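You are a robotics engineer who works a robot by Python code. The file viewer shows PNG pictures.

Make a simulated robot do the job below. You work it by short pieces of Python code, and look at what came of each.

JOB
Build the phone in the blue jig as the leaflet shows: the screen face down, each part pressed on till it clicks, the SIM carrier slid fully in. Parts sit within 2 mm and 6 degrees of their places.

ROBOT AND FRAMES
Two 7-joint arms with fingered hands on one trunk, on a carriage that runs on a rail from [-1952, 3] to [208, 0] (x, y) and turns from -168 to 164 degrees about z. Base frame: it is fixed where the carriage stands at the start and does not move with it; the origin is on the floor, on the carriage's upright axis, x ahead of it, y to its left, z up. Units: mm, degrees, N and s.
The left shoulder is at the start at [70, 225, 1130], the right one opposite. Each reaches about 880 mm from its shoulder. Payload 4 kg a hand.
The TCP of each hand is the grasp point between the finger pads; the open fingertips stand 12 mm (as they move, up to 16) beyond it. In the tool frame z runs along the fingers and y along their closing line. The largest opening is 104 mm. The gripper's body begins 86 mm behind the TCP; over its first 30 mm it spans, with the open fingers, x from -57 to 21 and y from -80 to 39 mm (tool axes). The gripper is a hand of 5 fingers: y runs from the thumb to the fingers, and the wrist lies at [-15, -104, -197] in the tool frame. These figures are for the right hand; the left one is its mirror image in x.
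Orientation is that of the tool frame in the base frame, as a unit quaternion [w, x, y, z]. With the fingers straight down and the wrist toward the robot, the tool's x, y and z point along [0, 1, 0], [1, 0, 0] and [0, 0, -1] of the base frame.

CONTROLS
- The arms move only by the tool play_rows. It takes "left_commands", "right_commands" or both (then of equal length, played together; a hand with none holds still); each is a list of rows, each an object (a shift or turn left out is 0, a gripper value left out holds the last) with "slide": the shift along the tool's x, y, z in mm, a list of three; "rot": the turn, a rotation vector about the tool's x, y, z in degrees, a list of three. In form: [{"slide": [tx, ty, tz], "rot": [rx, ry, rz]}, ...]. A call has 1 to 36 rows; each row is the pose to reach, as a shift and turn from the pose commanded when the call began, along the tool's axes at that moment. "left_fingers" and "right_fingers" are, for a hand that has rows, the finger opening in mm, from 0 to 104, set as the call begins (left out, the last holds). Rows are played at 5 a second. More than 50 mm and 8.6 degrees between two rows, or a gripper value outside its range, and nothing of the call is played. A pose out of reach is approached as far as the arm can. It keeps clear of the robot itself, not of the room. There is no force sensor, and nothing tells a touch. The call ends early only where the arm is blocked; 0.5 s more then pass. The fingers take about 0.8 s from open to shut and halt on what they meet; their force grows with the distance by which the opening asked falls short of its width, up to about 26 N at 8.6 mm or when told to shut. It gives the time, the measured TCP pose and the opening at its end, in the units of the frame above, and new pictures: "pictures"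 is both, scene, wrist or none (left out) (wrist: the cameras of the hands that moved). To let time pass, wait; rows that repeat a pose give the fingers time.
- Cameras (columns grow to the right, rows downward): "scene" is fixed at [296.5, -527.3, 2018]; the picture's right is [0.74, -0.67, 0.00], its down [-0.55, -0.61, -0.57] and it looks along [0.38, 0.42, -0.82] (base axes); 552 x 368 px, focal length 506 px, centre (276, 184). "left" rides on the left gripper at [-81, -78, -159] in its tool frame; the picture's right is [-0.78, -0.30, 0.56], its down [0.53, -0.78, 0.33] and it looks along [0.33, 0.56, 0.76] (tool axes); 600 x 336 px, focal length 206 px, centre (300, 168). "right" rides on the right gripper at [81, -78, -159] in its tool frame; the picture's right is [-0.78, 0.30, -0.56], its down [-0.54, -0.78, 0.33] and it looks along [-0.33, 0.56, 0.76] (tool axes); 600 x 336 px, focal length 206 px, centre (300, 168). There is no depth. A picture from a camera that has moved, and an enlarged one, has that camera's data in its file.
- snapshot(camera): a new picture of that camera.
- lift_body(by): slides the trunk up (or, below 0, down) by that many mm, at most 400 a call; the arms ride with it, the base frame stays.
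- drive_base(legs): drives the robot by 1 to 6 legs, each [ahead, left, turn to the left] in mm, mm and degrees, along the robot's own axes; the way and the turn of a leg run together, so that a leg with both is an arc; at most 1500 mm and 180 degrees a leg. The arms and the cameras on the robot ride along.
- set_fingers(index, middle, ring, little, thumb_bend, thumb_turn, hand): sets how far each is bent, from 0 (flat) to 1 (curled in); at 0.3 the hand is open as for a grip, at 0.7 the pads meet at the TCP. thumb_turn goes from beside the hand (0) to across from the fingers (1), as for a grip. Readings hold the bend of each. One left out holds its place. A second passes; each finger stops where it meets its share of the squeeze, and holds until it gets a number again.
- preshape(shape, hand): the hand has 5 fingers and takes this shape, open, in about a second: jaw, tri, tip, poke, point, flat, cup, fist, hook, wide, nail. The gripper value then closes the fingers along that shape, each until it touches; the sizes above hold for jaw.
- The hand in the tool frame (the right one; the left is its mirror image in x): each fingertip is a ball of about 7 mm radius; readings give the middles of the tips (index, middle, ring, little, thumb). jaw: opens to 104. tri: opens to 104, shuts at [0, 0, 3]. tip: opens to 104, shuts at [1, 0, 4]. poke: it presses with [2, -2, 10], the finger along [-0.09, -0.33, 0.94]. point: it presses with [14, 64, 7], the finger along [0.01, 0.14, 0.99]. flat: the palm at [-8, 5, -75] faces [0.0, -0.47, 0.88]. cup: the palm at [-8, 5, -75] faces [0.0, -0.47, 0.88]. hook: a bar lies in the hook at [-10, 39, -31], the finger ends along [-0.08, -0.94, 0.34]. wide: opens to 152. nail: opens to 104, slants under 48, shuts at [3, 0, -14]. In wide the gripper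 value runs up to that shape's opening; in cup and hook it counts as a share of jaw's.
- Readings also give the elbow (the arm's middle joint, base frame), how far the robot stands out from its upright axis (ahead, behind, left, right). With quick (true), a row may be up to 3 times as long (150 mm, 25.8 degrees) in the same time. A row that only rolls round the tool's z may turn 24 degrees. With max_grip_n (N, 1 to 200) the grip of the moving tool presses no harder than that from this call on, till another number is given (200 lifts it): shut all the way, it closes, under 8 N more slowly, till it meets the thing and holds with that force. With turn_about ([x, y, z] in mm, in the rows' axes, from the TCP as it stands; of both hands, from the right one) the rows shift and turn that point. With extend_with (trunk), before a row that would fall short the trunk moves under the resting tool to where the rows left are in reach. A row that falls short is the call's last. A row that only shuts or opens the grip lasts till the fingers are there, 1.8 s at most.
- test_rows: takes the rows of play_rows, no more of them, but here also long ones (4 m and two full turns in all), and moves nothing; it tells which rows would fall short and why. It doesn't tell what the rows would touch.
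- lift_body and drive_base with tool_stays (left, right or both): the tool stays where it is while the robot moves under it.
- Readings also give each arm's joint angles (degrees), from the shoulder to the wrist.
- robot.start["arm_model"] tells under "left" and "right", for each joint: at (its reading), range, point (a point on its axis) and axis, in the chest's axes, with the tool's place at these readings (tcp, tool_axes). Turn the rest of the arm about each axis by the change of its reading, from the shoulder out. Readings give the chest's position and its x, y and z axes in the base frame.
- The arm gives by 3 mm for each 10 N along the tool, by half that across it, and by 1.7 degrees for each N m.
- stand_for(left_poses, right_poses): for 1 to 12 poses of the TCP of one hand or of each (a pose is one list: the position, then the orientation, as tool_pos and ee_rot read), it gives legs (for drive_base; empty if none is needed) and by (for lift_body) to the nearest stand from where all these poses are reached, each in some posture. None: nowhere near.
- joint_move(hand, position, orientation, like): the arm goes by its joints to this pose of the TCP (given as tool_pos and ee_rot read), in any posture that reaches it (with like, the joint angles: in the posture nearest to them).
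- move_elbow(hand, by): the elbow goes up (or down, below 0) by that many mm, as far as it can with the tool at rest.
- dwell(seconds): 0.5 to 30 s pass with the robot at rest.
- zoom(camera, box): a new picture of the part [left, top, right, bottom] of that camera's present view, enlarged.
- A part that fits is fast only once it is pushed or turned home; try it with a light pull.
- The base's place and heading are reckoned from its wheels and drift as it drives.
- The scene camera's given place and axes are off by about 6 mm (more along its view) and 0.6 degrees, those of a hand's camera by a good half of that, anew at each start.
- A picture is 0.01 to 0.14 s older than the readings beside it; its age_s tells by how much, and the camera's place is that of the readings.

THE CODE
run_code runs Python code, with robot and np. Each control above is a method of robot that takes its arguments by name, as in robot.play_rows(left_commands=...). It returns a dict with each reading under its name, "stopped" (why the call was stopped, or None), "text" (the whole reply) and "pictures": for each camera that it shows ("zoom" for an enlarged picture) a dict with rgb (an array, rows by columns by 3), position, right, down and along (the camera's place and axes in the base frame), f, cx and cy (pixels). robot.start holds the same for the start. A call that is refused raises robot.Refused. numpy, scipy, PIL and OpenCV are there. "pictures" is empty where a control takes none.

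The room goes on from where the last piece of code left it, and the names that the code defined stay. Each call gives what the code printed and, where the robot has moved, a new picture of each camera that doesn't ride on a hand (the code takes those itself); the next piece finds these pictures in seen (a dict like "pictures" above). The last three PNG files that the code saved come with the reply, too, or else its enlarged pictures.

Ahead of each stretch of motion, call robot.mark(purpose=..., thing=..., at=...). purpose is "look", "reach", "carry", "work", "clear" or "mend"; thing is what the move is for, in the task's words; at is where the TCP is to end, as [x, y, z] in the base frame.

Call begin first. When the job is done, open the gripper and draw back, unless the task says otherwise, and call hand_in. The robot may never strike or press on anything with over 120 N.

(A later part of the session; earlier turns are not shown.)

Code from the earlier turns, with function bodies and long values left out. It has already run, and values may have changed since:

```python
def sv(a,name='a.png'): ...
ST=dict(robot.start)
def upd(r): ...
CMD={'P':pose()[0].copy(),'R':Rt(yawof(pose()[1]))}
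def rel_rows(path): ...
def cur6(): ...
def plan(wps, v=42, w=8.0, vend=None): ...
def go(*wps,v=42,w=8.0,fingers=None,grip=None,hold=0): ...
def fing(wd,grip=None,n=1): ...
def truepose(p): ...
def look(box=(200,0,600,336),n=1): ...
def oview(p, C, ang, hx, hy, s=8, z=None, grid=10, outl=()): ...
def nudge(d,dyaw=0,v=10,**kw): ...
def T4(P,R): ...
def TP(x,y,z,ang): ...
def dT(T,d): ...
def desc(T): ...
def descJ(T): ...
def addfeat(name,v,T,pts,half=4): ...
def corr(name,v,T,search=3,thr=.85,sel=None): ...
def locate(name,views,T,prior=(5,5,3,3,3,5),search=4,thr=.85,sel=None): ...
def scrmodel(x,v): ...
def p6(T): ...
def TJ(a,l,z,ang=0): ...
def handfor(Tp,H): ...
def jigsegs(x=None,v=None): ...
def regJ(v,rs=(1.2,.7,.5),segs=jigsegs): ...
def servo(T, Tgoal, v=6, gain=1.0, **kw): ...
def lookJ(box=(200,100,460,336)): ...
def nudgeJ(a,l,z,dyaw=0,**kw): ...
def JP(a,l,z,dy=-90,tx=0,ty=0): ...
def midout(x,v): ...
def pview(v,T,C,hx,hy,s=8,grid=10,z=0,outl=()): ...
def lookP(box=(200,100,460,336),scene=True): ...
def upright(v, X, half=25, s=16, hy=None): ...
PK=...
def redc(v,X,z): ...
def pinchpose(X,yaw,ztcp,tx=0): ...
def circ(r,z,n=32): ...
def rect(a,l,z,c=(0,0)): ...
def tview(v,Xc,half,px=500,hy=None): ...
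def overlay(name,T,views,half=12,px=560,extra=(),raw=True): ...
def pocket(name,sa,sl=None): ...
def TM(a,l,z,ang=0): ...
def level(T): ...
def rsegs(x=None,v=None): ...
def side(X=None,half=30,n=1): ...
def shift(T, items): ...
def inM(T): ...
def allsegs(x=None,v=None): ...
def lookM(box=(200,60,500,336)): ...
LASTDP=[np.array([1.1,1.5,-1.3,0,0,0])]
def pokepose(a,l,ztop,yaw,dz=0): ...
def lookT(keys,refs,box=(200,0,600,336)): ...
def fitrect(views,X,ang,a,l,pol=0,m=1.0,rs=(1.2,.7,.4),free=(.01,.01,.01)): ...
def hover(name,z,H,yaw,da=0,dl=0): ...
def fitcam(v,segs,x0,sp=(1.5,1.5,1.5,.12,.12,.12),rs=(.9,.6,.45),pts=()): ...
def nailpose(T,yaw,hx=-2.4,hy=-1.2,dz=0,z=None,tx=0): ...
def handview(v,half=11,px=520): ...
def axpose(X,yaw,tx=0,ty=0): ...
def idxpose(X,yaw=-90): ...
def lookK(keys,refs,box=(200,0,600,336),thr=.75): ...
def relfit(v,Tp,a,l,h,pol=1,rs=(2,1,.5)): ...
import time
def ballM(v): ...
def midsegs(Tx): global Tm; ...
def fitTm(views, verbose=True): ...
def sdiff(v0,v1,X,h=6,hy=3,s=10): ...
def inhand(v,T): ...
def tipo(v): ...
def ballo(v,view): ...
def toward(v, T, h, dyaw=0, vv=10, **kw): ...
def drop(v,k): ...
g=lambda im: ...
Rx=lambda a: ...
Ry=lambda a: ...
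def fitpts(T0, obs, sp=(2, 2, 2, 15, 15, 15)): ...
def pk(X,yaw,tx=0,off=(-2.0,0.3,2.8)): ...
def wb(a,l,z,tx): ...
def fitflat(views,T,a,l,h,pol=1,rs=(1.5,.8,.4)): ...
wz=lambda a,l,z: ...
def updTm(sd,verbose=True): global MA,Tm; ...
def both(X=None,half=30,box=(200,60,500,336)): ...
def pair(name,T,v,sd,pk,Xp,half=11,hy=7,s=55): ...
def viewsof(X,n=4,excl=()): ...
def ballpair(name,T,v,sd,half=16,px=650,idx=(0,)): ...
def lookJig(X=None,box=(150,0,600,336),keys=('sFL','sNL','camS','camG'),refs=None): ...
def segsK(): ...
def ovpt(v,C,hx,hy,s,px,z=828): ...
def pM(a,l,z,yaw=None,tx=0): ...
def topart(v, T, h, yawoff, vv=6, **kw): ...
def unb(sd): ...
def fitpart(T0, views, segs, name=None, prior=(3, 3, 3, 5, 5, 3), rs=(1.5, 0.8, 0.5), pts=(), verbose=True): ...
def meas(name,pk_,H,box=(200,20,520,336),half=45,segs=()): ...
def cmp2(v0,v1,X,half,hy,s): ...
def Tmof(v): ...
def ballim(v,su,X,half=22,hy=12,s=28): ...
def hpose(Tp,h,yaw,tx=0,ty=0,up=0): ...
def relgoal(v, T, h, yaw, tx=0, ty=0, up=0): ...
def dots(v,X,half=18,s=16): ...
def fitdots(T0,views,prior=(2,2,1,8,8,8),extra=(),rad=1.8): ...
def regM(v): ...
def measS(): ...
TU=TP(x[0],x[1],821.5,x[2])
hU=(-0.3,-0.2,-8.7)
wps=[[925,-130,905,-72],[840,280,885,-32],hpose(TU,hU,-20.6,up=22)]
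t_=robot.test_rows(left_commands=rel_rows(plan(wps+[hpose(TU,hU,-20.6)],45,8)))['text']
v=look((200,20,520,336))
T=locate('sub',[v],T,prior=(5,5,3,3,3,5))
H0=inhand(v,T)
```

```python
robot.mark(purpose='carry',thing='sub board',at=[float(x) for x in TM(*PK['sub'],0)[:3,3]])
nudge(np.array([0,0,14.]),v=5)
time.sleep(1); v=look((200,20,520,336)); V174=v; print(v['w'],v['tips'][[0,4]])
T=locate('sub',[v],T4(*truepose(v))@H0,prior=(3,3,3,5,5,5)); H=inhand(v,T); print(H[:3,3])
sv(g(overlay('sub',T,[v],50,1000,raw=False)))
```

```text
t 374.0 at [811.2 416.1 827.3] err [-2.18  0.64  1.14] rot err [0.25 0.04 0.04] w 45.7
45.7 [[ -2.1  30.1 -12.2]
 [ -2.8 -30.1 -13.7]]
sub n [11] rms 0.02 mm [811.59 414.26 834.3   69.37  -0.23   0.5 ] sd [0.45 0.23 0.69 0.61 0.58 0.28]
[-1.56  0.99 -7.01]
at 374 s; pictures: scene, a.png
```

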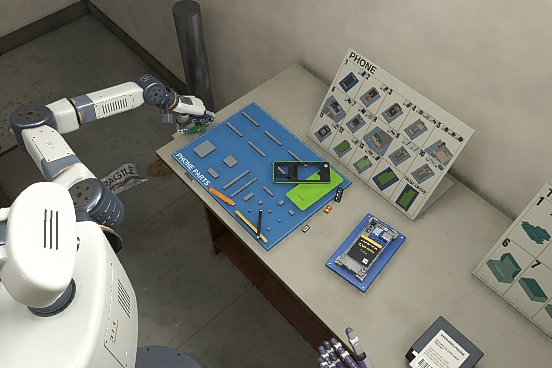

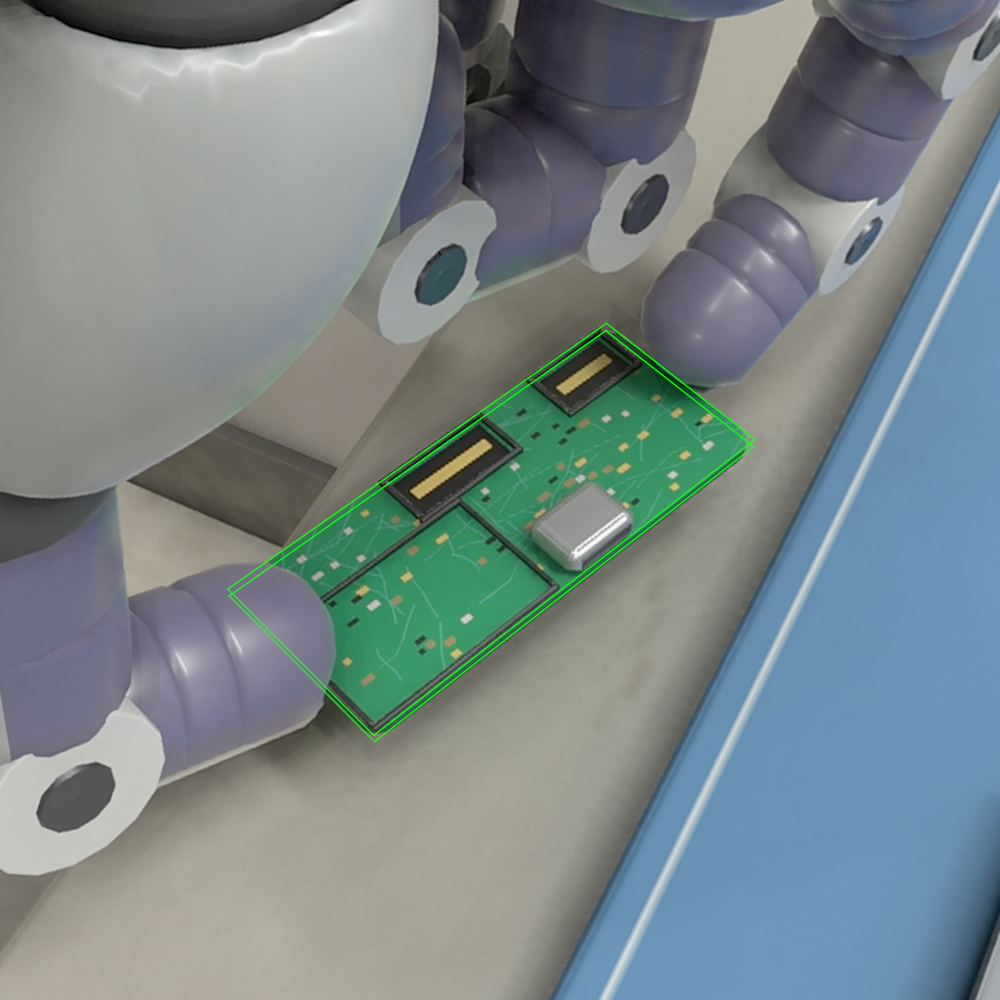

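```python
goal=handfor(TM(*PK['sub'],14),H); goal[:3]+=[1.0,-1.6,0]; print(goal)
wps=[[812,385,856,-24],[815,50,866,-58],list(goal+[-1,25,10,2,0,0]),list(goal)]
t_=robot.test_rows(left_commands=rel_rows(plan(wps,28,6)))['text']; print(t_)
if t_.startswith('every'):
    go(*wps,v=28,w=6)
    v,su,T=meas('sub','sub',H,half=50); V175=v; print(inhand(v,T)[:3,3])
    sv(pair('sub',T,v,su,pocket('sub',22.7,52.7),TM(*PK['sub'],7)[:3,3],42,22,16))
```

```text
[ 821.75 -233.01  856.5   -81.24   -0.42   -0.12]
every row is in reach
left fingertips at the last pose, as now bent (base frame): [[824.0, -262.0, 870.0], [829.0, -228.0, 915.0], [845.0, -223.0, 921.0], [857.0, -221.0, 926.0], [814.0, -203.0, 870.0]]
t 379.7 at [ 820.7 -231.   855.8] err [-1.05  2.01 -0.7 ] rot err [ 0.07  0.15 -0.16] w 8.5
side reg 5 [-0.85 -0.37 -0.01 -0.05  0.1  -0.1 ]
phone shift [0.3  0.62 0.16] n 8 rms 0.06
regM pts 5 inl 63 dp [-0.57 -0.12  1.06  0.06  0.04  0.08] true [ 820.13 -231.12  856.86] -cmd [-1.62  1.88  0.36]
Traceback (most recent call last):
  File "code275", line 6, in <module>
    v,su,T=meas('sub','sub',H,half=50); V175=v; print(inhand(v,T)[:3,3])
           ~~~~^^^^^^^^^^^^^^^^^^^^^^^
  File "code209", line 5, in meas
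    T=fitpart(T4(*truepose(v))@H,[v,su],segs,name,verbose=False); print(name,inM(T),'w',v['w']); return v,su,T
  File "code208", line 22, in fitpart
    s=least_squares(f,d); d=s.x
  File "code208", line 21, in f
    return np.r_[np.concatenate(o),d/np.array(prior)]
                 ~~~~~~~~~~~~~~^^^
ValueError: need at least one array to concatenate
at 380 s; pictures: scene, 7582_zoom.png, 7583_zoom.png, 7584_zoom.png
```

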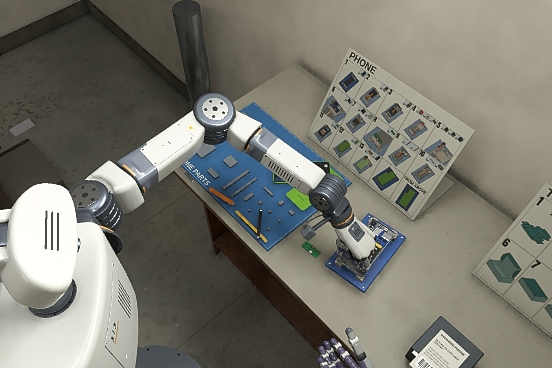

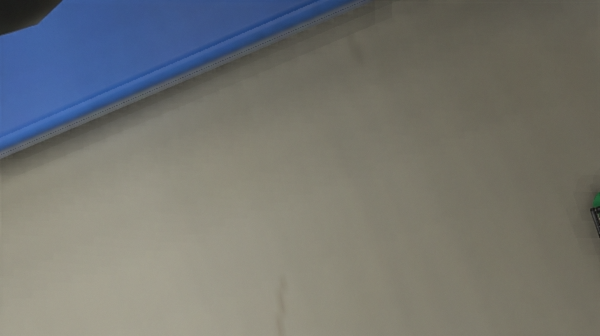

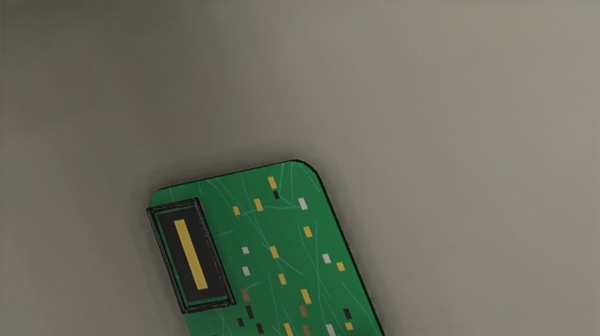

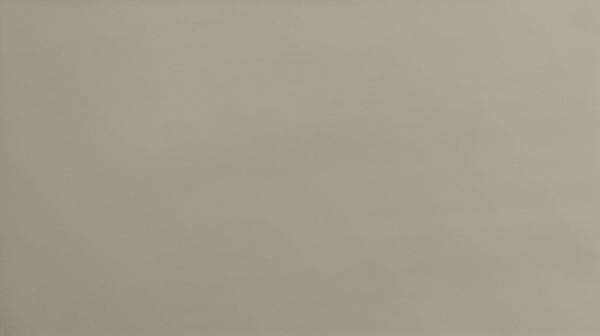

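```python
s3=side(np.array([785,-110,821.]),70); SD175=s3
vv=look((200,150,600,336)); V175=vv; vv['dp']=LASTDP[-1].copy()
sv(g(np.hstack([oview(s3,[790,-115,821.5],0,75,70,5),oview(vv,[790,-115,821.5],0,75,70,5)])),'b1.png')
sv(g(upright(s3,np.array([790,-105,821.]),60,11,25)['rgb']),'b2.png')
```

```text
side reg 5 [-0.85 -0.36 -0.07 -0.04  0.1  -0.11]
at 380 s; pictures: b1.png, b2.png
```

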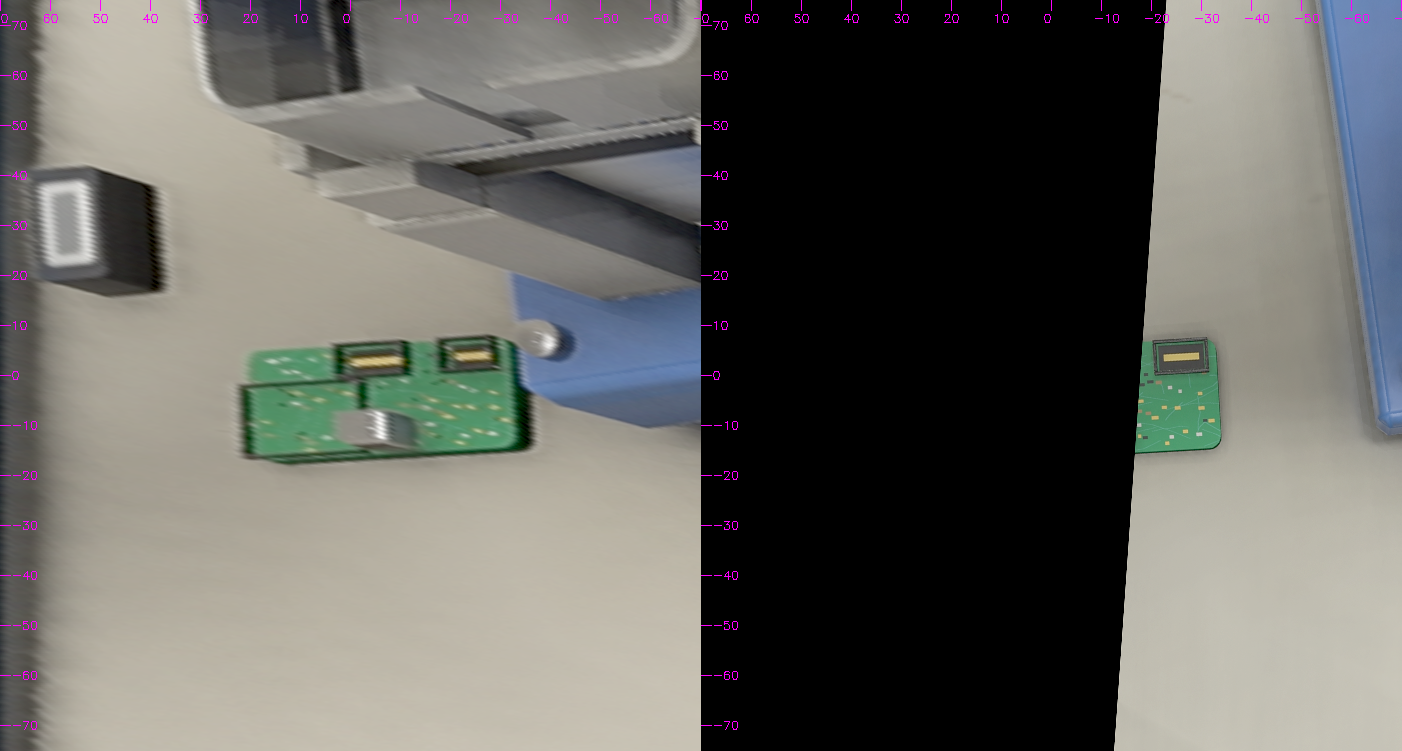

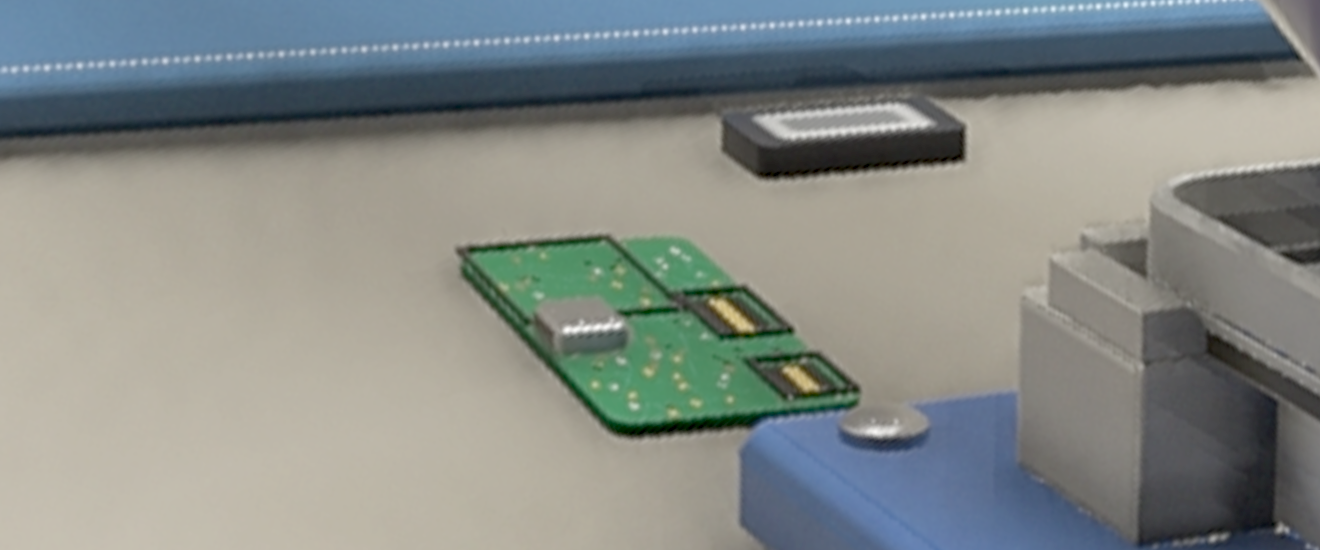

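```python
TU=locate('sub',[vv,unb(s3)],TP(785.3,-121.5,821.5,3),prior=(3,3,.05,.1,.1,3),search=3,thr=.75)
def padded(T,a=0,l=0,z=0): return T@TP(a,l,z,0)
yu=desc(TU)[3]
hU=(-2.7,-0.6,-8.3); TG=padded(TU,0,-3.5)
robot.mark(purpose='mend',thing='sub board',at=[float(x) for x in hpose(TG,hU,yu)[:3]])
go([815,-215,868,-70],[790,-140,858,yu-10],hpose(TG,hU,yu,up=11),v=26,w=8,fingers=26,grip=10)
time.sleep(1); v=look((200,20,520,336)); V176=v; s3=unb(side(TU[:3,3],50)); print(v['w'],v['tips'][[0,4]])
T=locate('sub',[v],TU,prior=(5,5,3,.3,.3,5)); print(inhand(v,padded(T,0,-3.5))[:3,3])
sv(g(overlay('sub',T,[v,s3],40,700,raw=False)))
```

```text
sub n [4, 6] rms 0.04 mm [ 785.2  -122.31  821.56    3.37   -0.01    0.02] sd [0.04 0.03 0.04 0.09 0.1  0.12]
t 382.7 at [ 785.2 -124.   823.4] err [-0.65 -0.93 -0.85] rot err [-0.17  0.16  0.2 ] w 25.8
side reg 5 [-0.69 -0.41  0.22 -0.12  0.1  -0.09]
25.8 [[ -1.6  20.4 -14.4]
 [ -3.1 -20.9 -14.9]]
sub n [10] rms 0.01 mm [ 783.98 -123.07  821.58    3.63    0.     -0.01] sd [0.23 0.28 0.54 0.27 0.28 0.15]
[-2.49 -1.15  1.83]
at 383 s; pictures: scene, a.png
```

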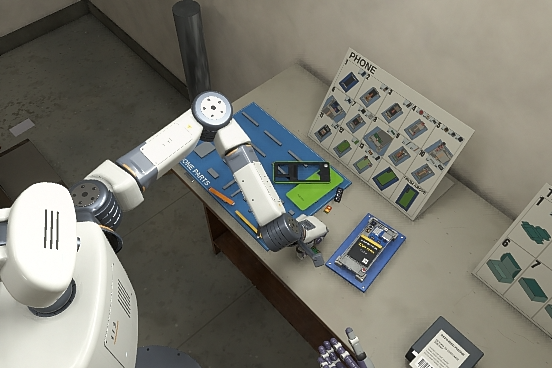

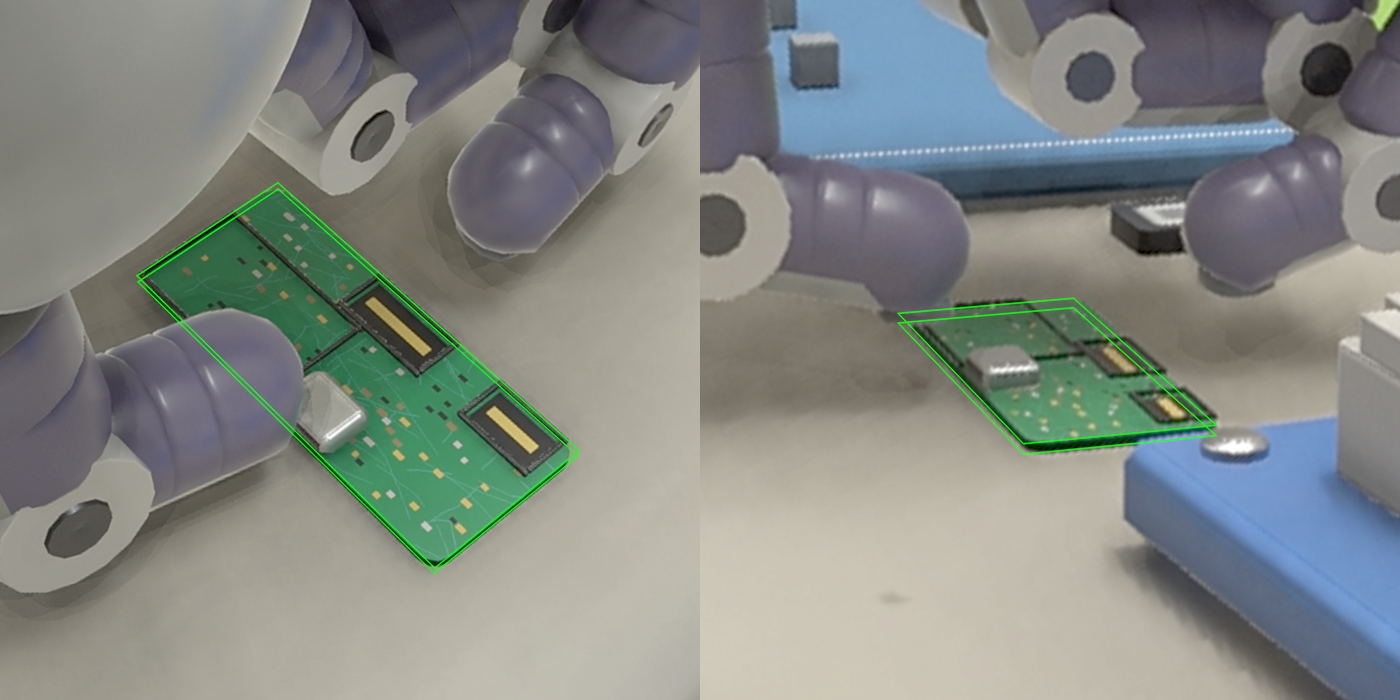

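```python
go(relgoal(v,padded(T,0,-3.5),(-2.6,-0.6,-9.7),yu+0.2),v=5)
fing(0,10,n=2)
time.sleep(1); v=look((200,20,520,336)); V177=v; s3=unb(side(TU[:3,3],50)); print(v['w'],v['tips'][[0,4]])
T=locate('sub',[v],T,prior=(5,5,3,3,3,5)); H0=inhand(v,T); print(H0[:3,3])
sv(g(np.hstack([overlay('sub',T,[v],30,700,raw=False),upright(s3,TU[:3,3]+[0,0,5],25,14)['rgb']])))
```

```text
t 383.9 at [ 784.7 -123.7  812.1] err [-0.59 -0.7  -0.63] rot err [-0.08 -0.08 -0.16] w 26.0
w 18.4 [[-2.7, 14.3, -13.6], [9.1, -4.2, -50.0], [24.9, -5.8, -58.1], [35.9, -8.3, -64.4], [-2.8, -17.3, -14.7]] [-0.79 -0.2  -0.63]
side reg 5 [-0.84 -0.28  0.03 -0.08  0.1  -0.09]
18.4 [[ -2.7  14.3 -13.6]
 [ -2.8 -17.3 -14.7]]
sub n [9] rms 0.01 mm [ 784.35 -123.76  821.33    4.04   -0.34   -0.05] sd [0.51 0.65 1.13 0.87 1.11 0.41]
[-0.58 -0.18 -9.23]
at 385 s; pictures: scene, a.png
```

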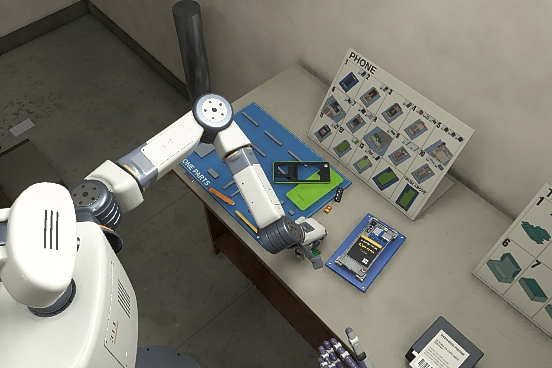

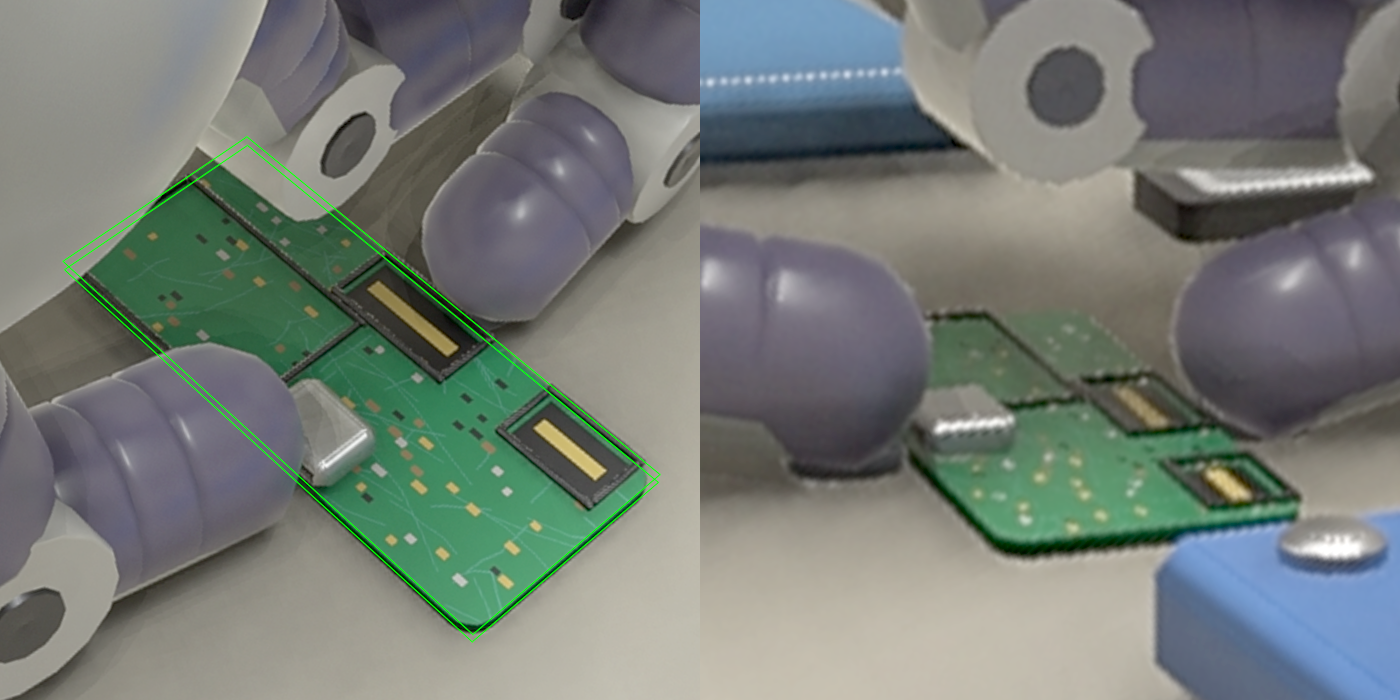

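```python
robot.mark(purpose='carry',thing='sub board',at=[float(x) for x in TM(*PK['sub'],0)[:3,3]])
nudge(np.array([0,0,12.]),v=5,grip=8)
time.sleep(1); v=look((200,20,520,336)); V178=v; s3=unb(side(TU[:3,3]+[0,0,10],50)); print(v['w'],v['tips'][[0,4]])
T=locate('sub',[v],T4(*truepose(v))@H0,prior=(3,3,3,5,5,5)); H=inhand(v,T); print(H[:3,3])
sv(g(np.hstack([overlay('sub',T,[v],30,700,raw=False),upright(s3,TU[:3,3]+[0,0,15],25,14)['rgb']])))
```

```text
t 386.1 at [ 783.8 -121.9  825.1] err [-1.49  1.1   0.37] rot err [-0.17  0.16 -0.16] w 16.7
side reg 5 [-0.71 -0.72  0.   -0.05  0.12 -0.06]
16.7 [[ -2.7  14.3 -13.6]
 [ -2.8 -17.3 -14.7]]
sub n [9] rms 0.01 mm [ 783.69 -122.39  833.36    4.38   -0.68    2.53] sd [0.44 0.53 0.96 0.79 0.86 0.34]
[-0.51 -0.16 -8.26]
at 386 s; pictures: scene, a.png
```

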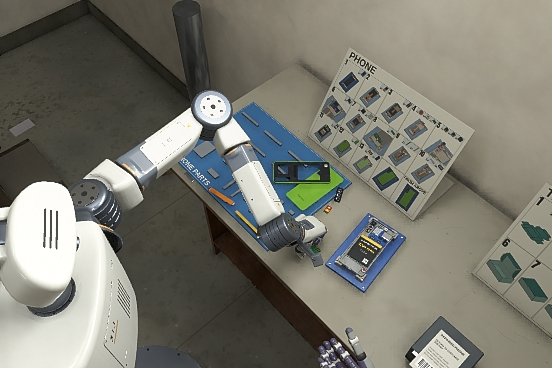

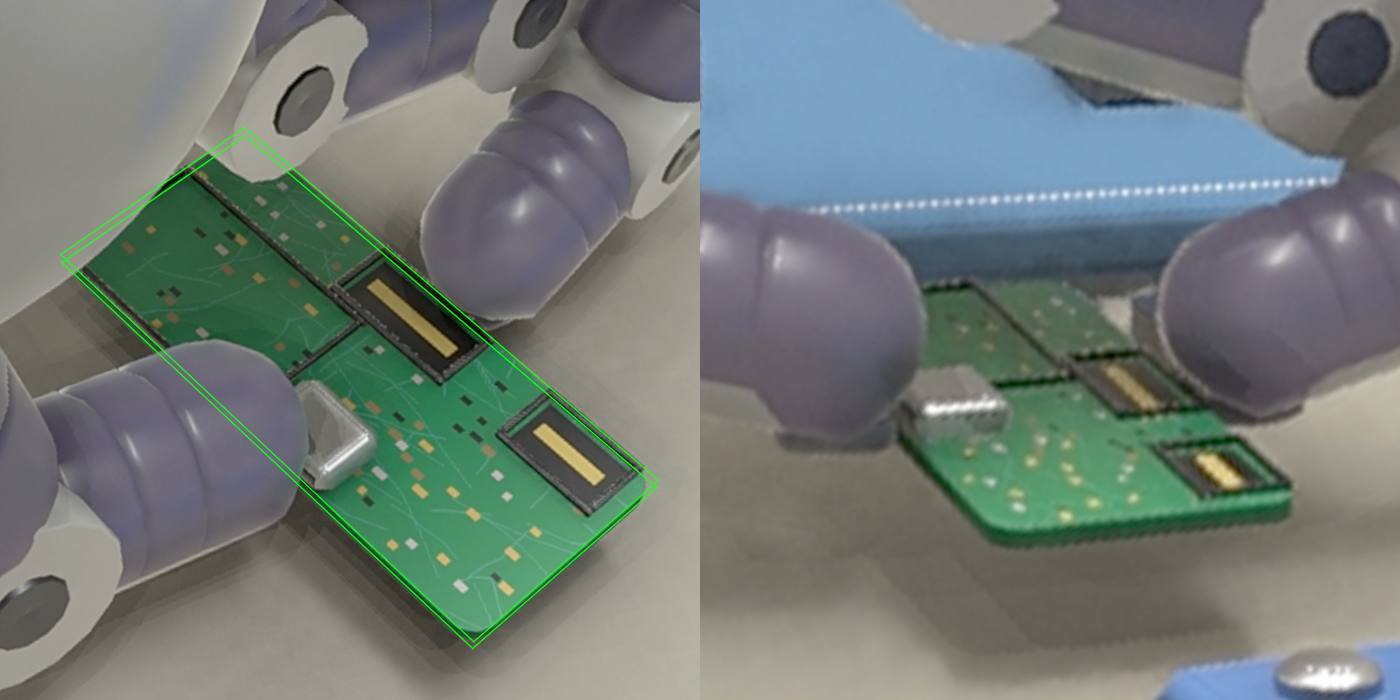

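```python
goal=handfor(TM(*PK['sub'],12.5),H); goal[:3]+=[1.2,-1.8,0]; print(goal)
go([788,-135,853,5,goal[4]/2,goal[5]/2],[808,-200,860,7,goal[4],goal[5]],list(goal),v=20,w=6)
v,su,T=meas('sub','sub',H,half=50); V179=v; print(inhand(v,T)[:3,3])
sv(pair('sub',T,v,su,pocket('sub',22.7,52.7),TM(*PK['sub'],7)[:3,3],42,22,16))
```

```text
[ 820.73 -234.14  853.73    7.62    0.92   -2.75]
t 388.3 at [ 817. -235.  856.] err [-3.73 -0.86  2.27] rot err [-0.01 -0.33  0.03] w 16.7
side reg 6 [-1.06 -0.02  0.08 -0.06  0.07 -0.16]
phone shift [0.26 0.6  0.17] n 8 rms 0.05
regM pts 22 inl 164 dp [ 1.31  0.5  -0.22 -0.13  0.24 -0.11] true [ 818.31 -234.5   855.78] -cmd [-2.42 -0.36  2.04]
sub [-68.41   2.14  14.28  -0.    -0.06   0.82] w 16.7
[-0.4  -0.06 -8.01]
at 388 s; pictures: scene, a.png
```

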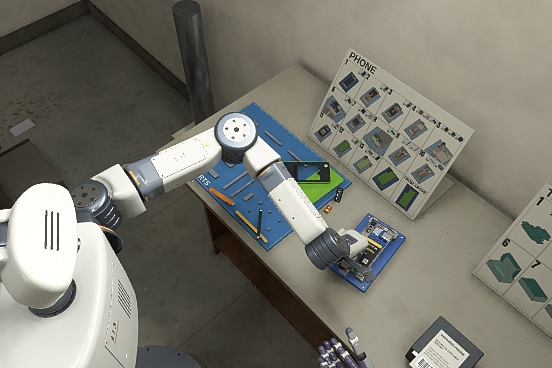

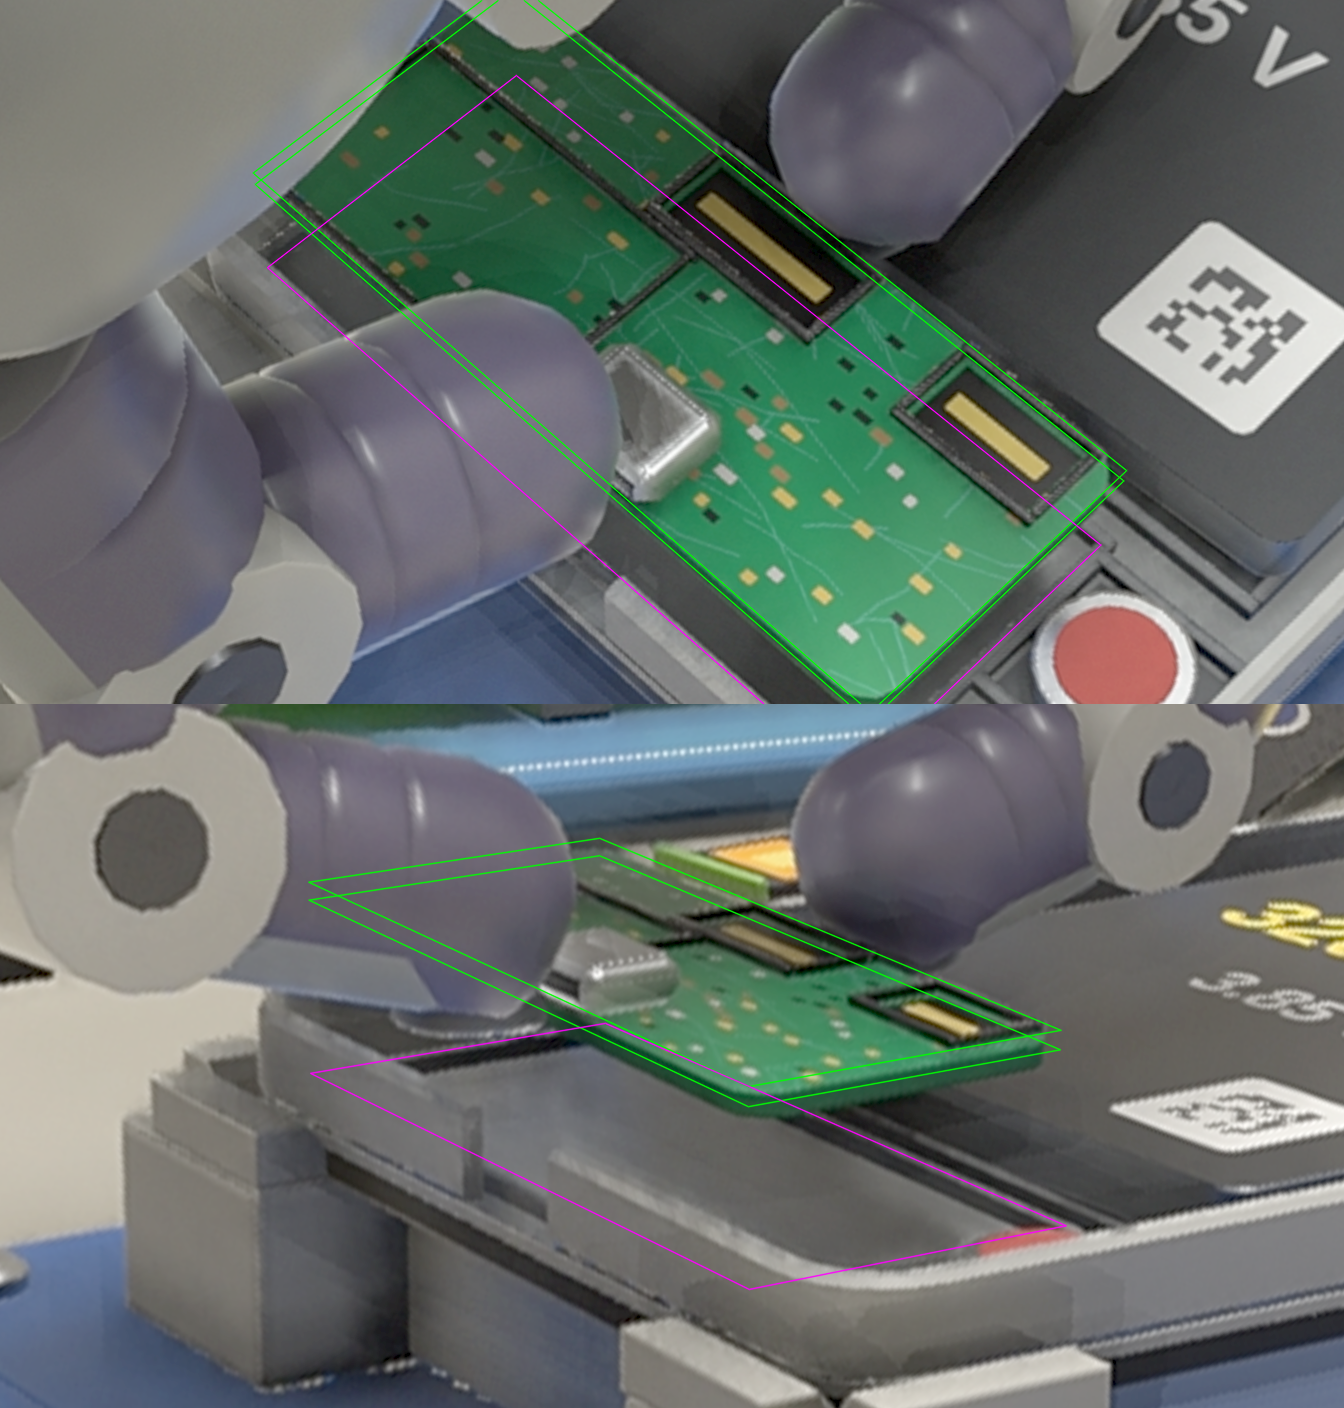

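```python
segU=[((-8,-26,-1.2),(8,-26,-1.2),0,1),((-11,-22,-1.2),(-11,-10,-1.2),0,1),((-7,-26,0),(7,-26,0),0,0),((-11,-22,0),(-11,-11,0),0,0)]
T=fitpart(dT(T,[0,0,-.3,0,0,0])@T4([0,0,0],Rx(1)),[v,su],segU,'sub',rs=(.7,.5,.3)); print(inM(T)); H=inhand(v,T); print(H[:3,3])
sv(pair('sub',T,v,su,pocket('sub',22.7,52.7),TM(*PK['sub'],7)[:3,3],42,22,16))
```

```text
fitpart [8, 4] edges 4 rms 0.64 sd [0.05 0.05 0.1  0.23 0.39 0.12]
[-68.15   2.38  13.72   0.18  -1.51   1.65]
[-0.12  0.2  -7.47]
at 388 s; pictures: a.png
```

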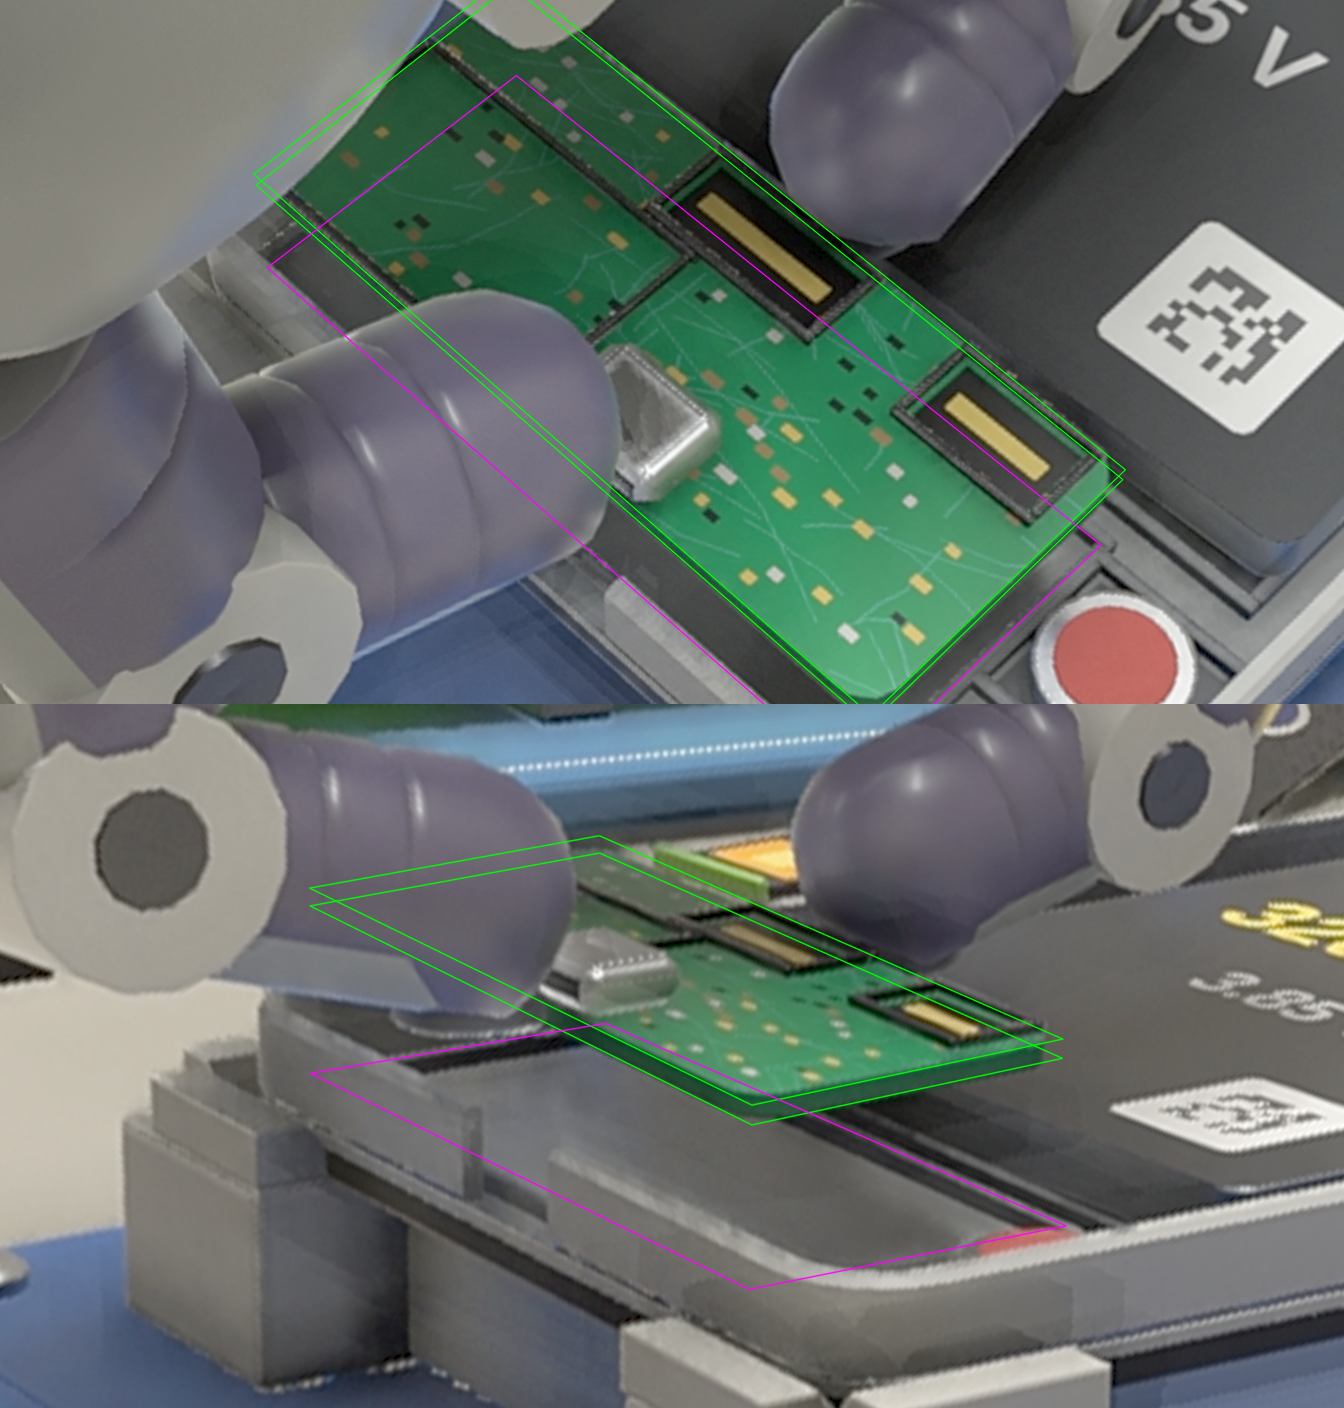

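```python
def servo2(T,Tgoal,v=4,frac=.35,**kw):
    D=Tgoal@np.linalg.inv(T); Tn=D@T4(CMD['P'],CMD['R']); c=cur6(); g_=p6(Tn); m=g_.copy(); m[2]=c[2]+(g_[2]-c[2])*frac
    return go(list(m),list(g_),v=v,**kw)
servo2(T,TM(PK['sub'][0]+0.1,PK['sub'][1]-0.1,7.4))
v,su,T=meas('sub','sub',H,half=50,segs=segU[2:]); V180=v; print(inhand(v,T)[:3,3])
sv(pair('sub',T,v,su,pocket('sub',22.7,52.7),TM(*PK['sub'],5)[:3,3],42,22,16))
```

```text
t 389.3 at [ 820.5 -231.7  849.1] err [-1.03  1.13  1.73] rot err [ 0.12 -0.06  0.29] w 16.7
side reg 6 [-1.23  0.28 -0.35 -0.03  0.07 -0.19]
phone shift [0.39 0.76 0.06] n 8 rms 0.05
regM pts 22 inl 161 dp [ 0.18  0.41 -0.83 -0.05  0.21 -0.17] true [ 820.68 -231.29  848.27] -cmd [-0.86  1.54  0.9 ]
sub [-65.19   5.14   6.05   0.37   0.59   0.57] w 16.7
[-0.08  0.25 -7.33]
at 389 s; pictures: scene, a.png
```

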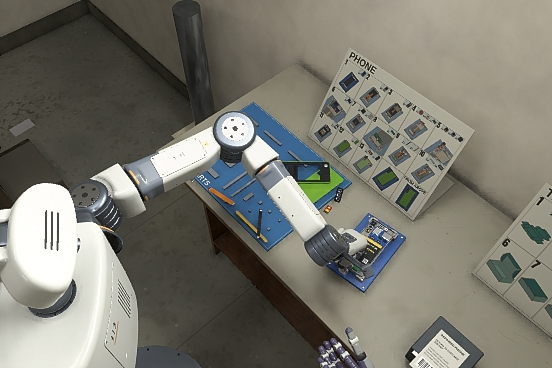

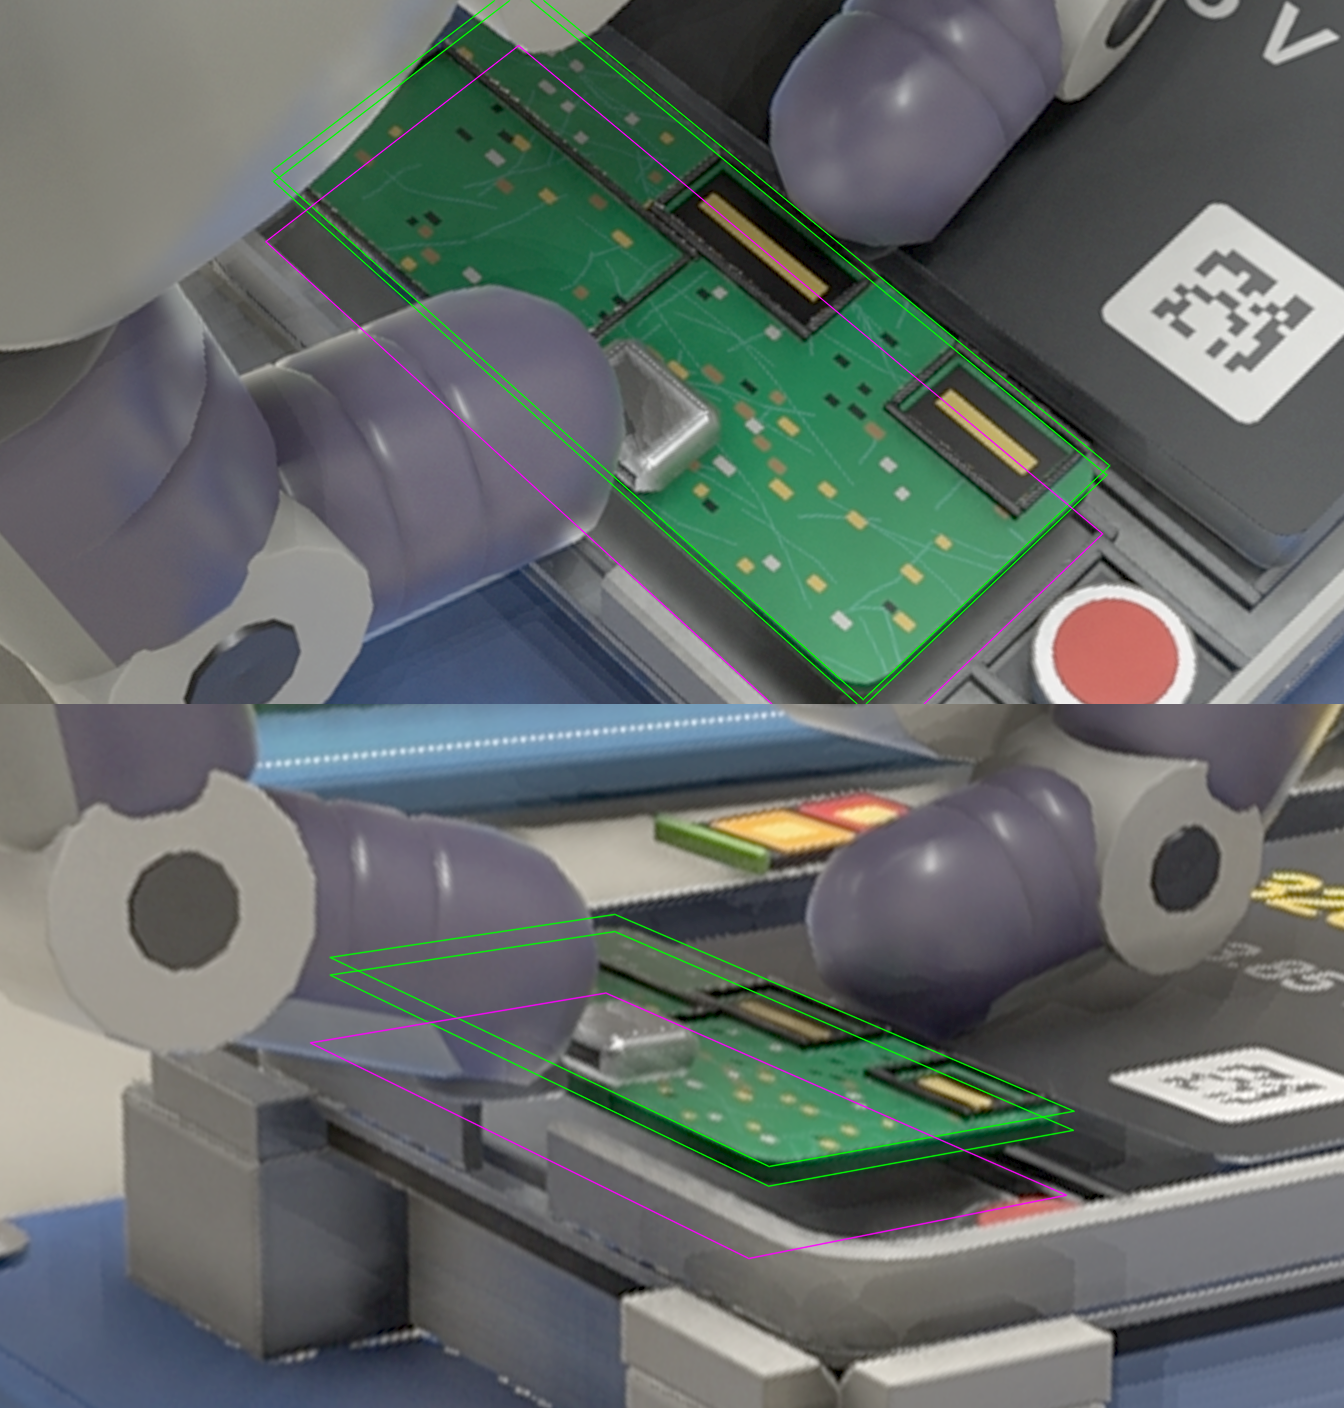

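```python
H=inhand(v,T)
nudgeJ(-1.75,-1.2,0.3,-0.35,v=4)
v,su,T=meas('sub','sub',H,half=50,segs=segU[2:]); V181=v; print(inhand(v,T)[:3,3])
sv(pair('sub',T,v,su,pocket('sub',22.7,52.7),TM(*PK['sub'],5)[:3,3],42,22,16))
```

```text
t 389.9 at [ 819.5 -233.6  846.7] err [-0.47  0.66 -0.97] rot err [ 0.28 -0.07  0.07] w 16.7
side reg 6 [-1.07  0.29 -0.43 -0.03  0.07 -0.18]
phone shift [0.37 0.75 0.05] n 8 rms 0.05
regM pts 15 inl 119 dp [ 3.38  0.75 -0.   -0.    0.09 -0.11] true [ 819.64 -232.64  848.15] -cmd [-0.34  1.62  0.48]
sub [-66.52   3.83   6.21  -0.23   0.64   0.43] w 16.7
[-0.21  0.12 -7.59]
at 390 s; pictures: scene, a.png
```

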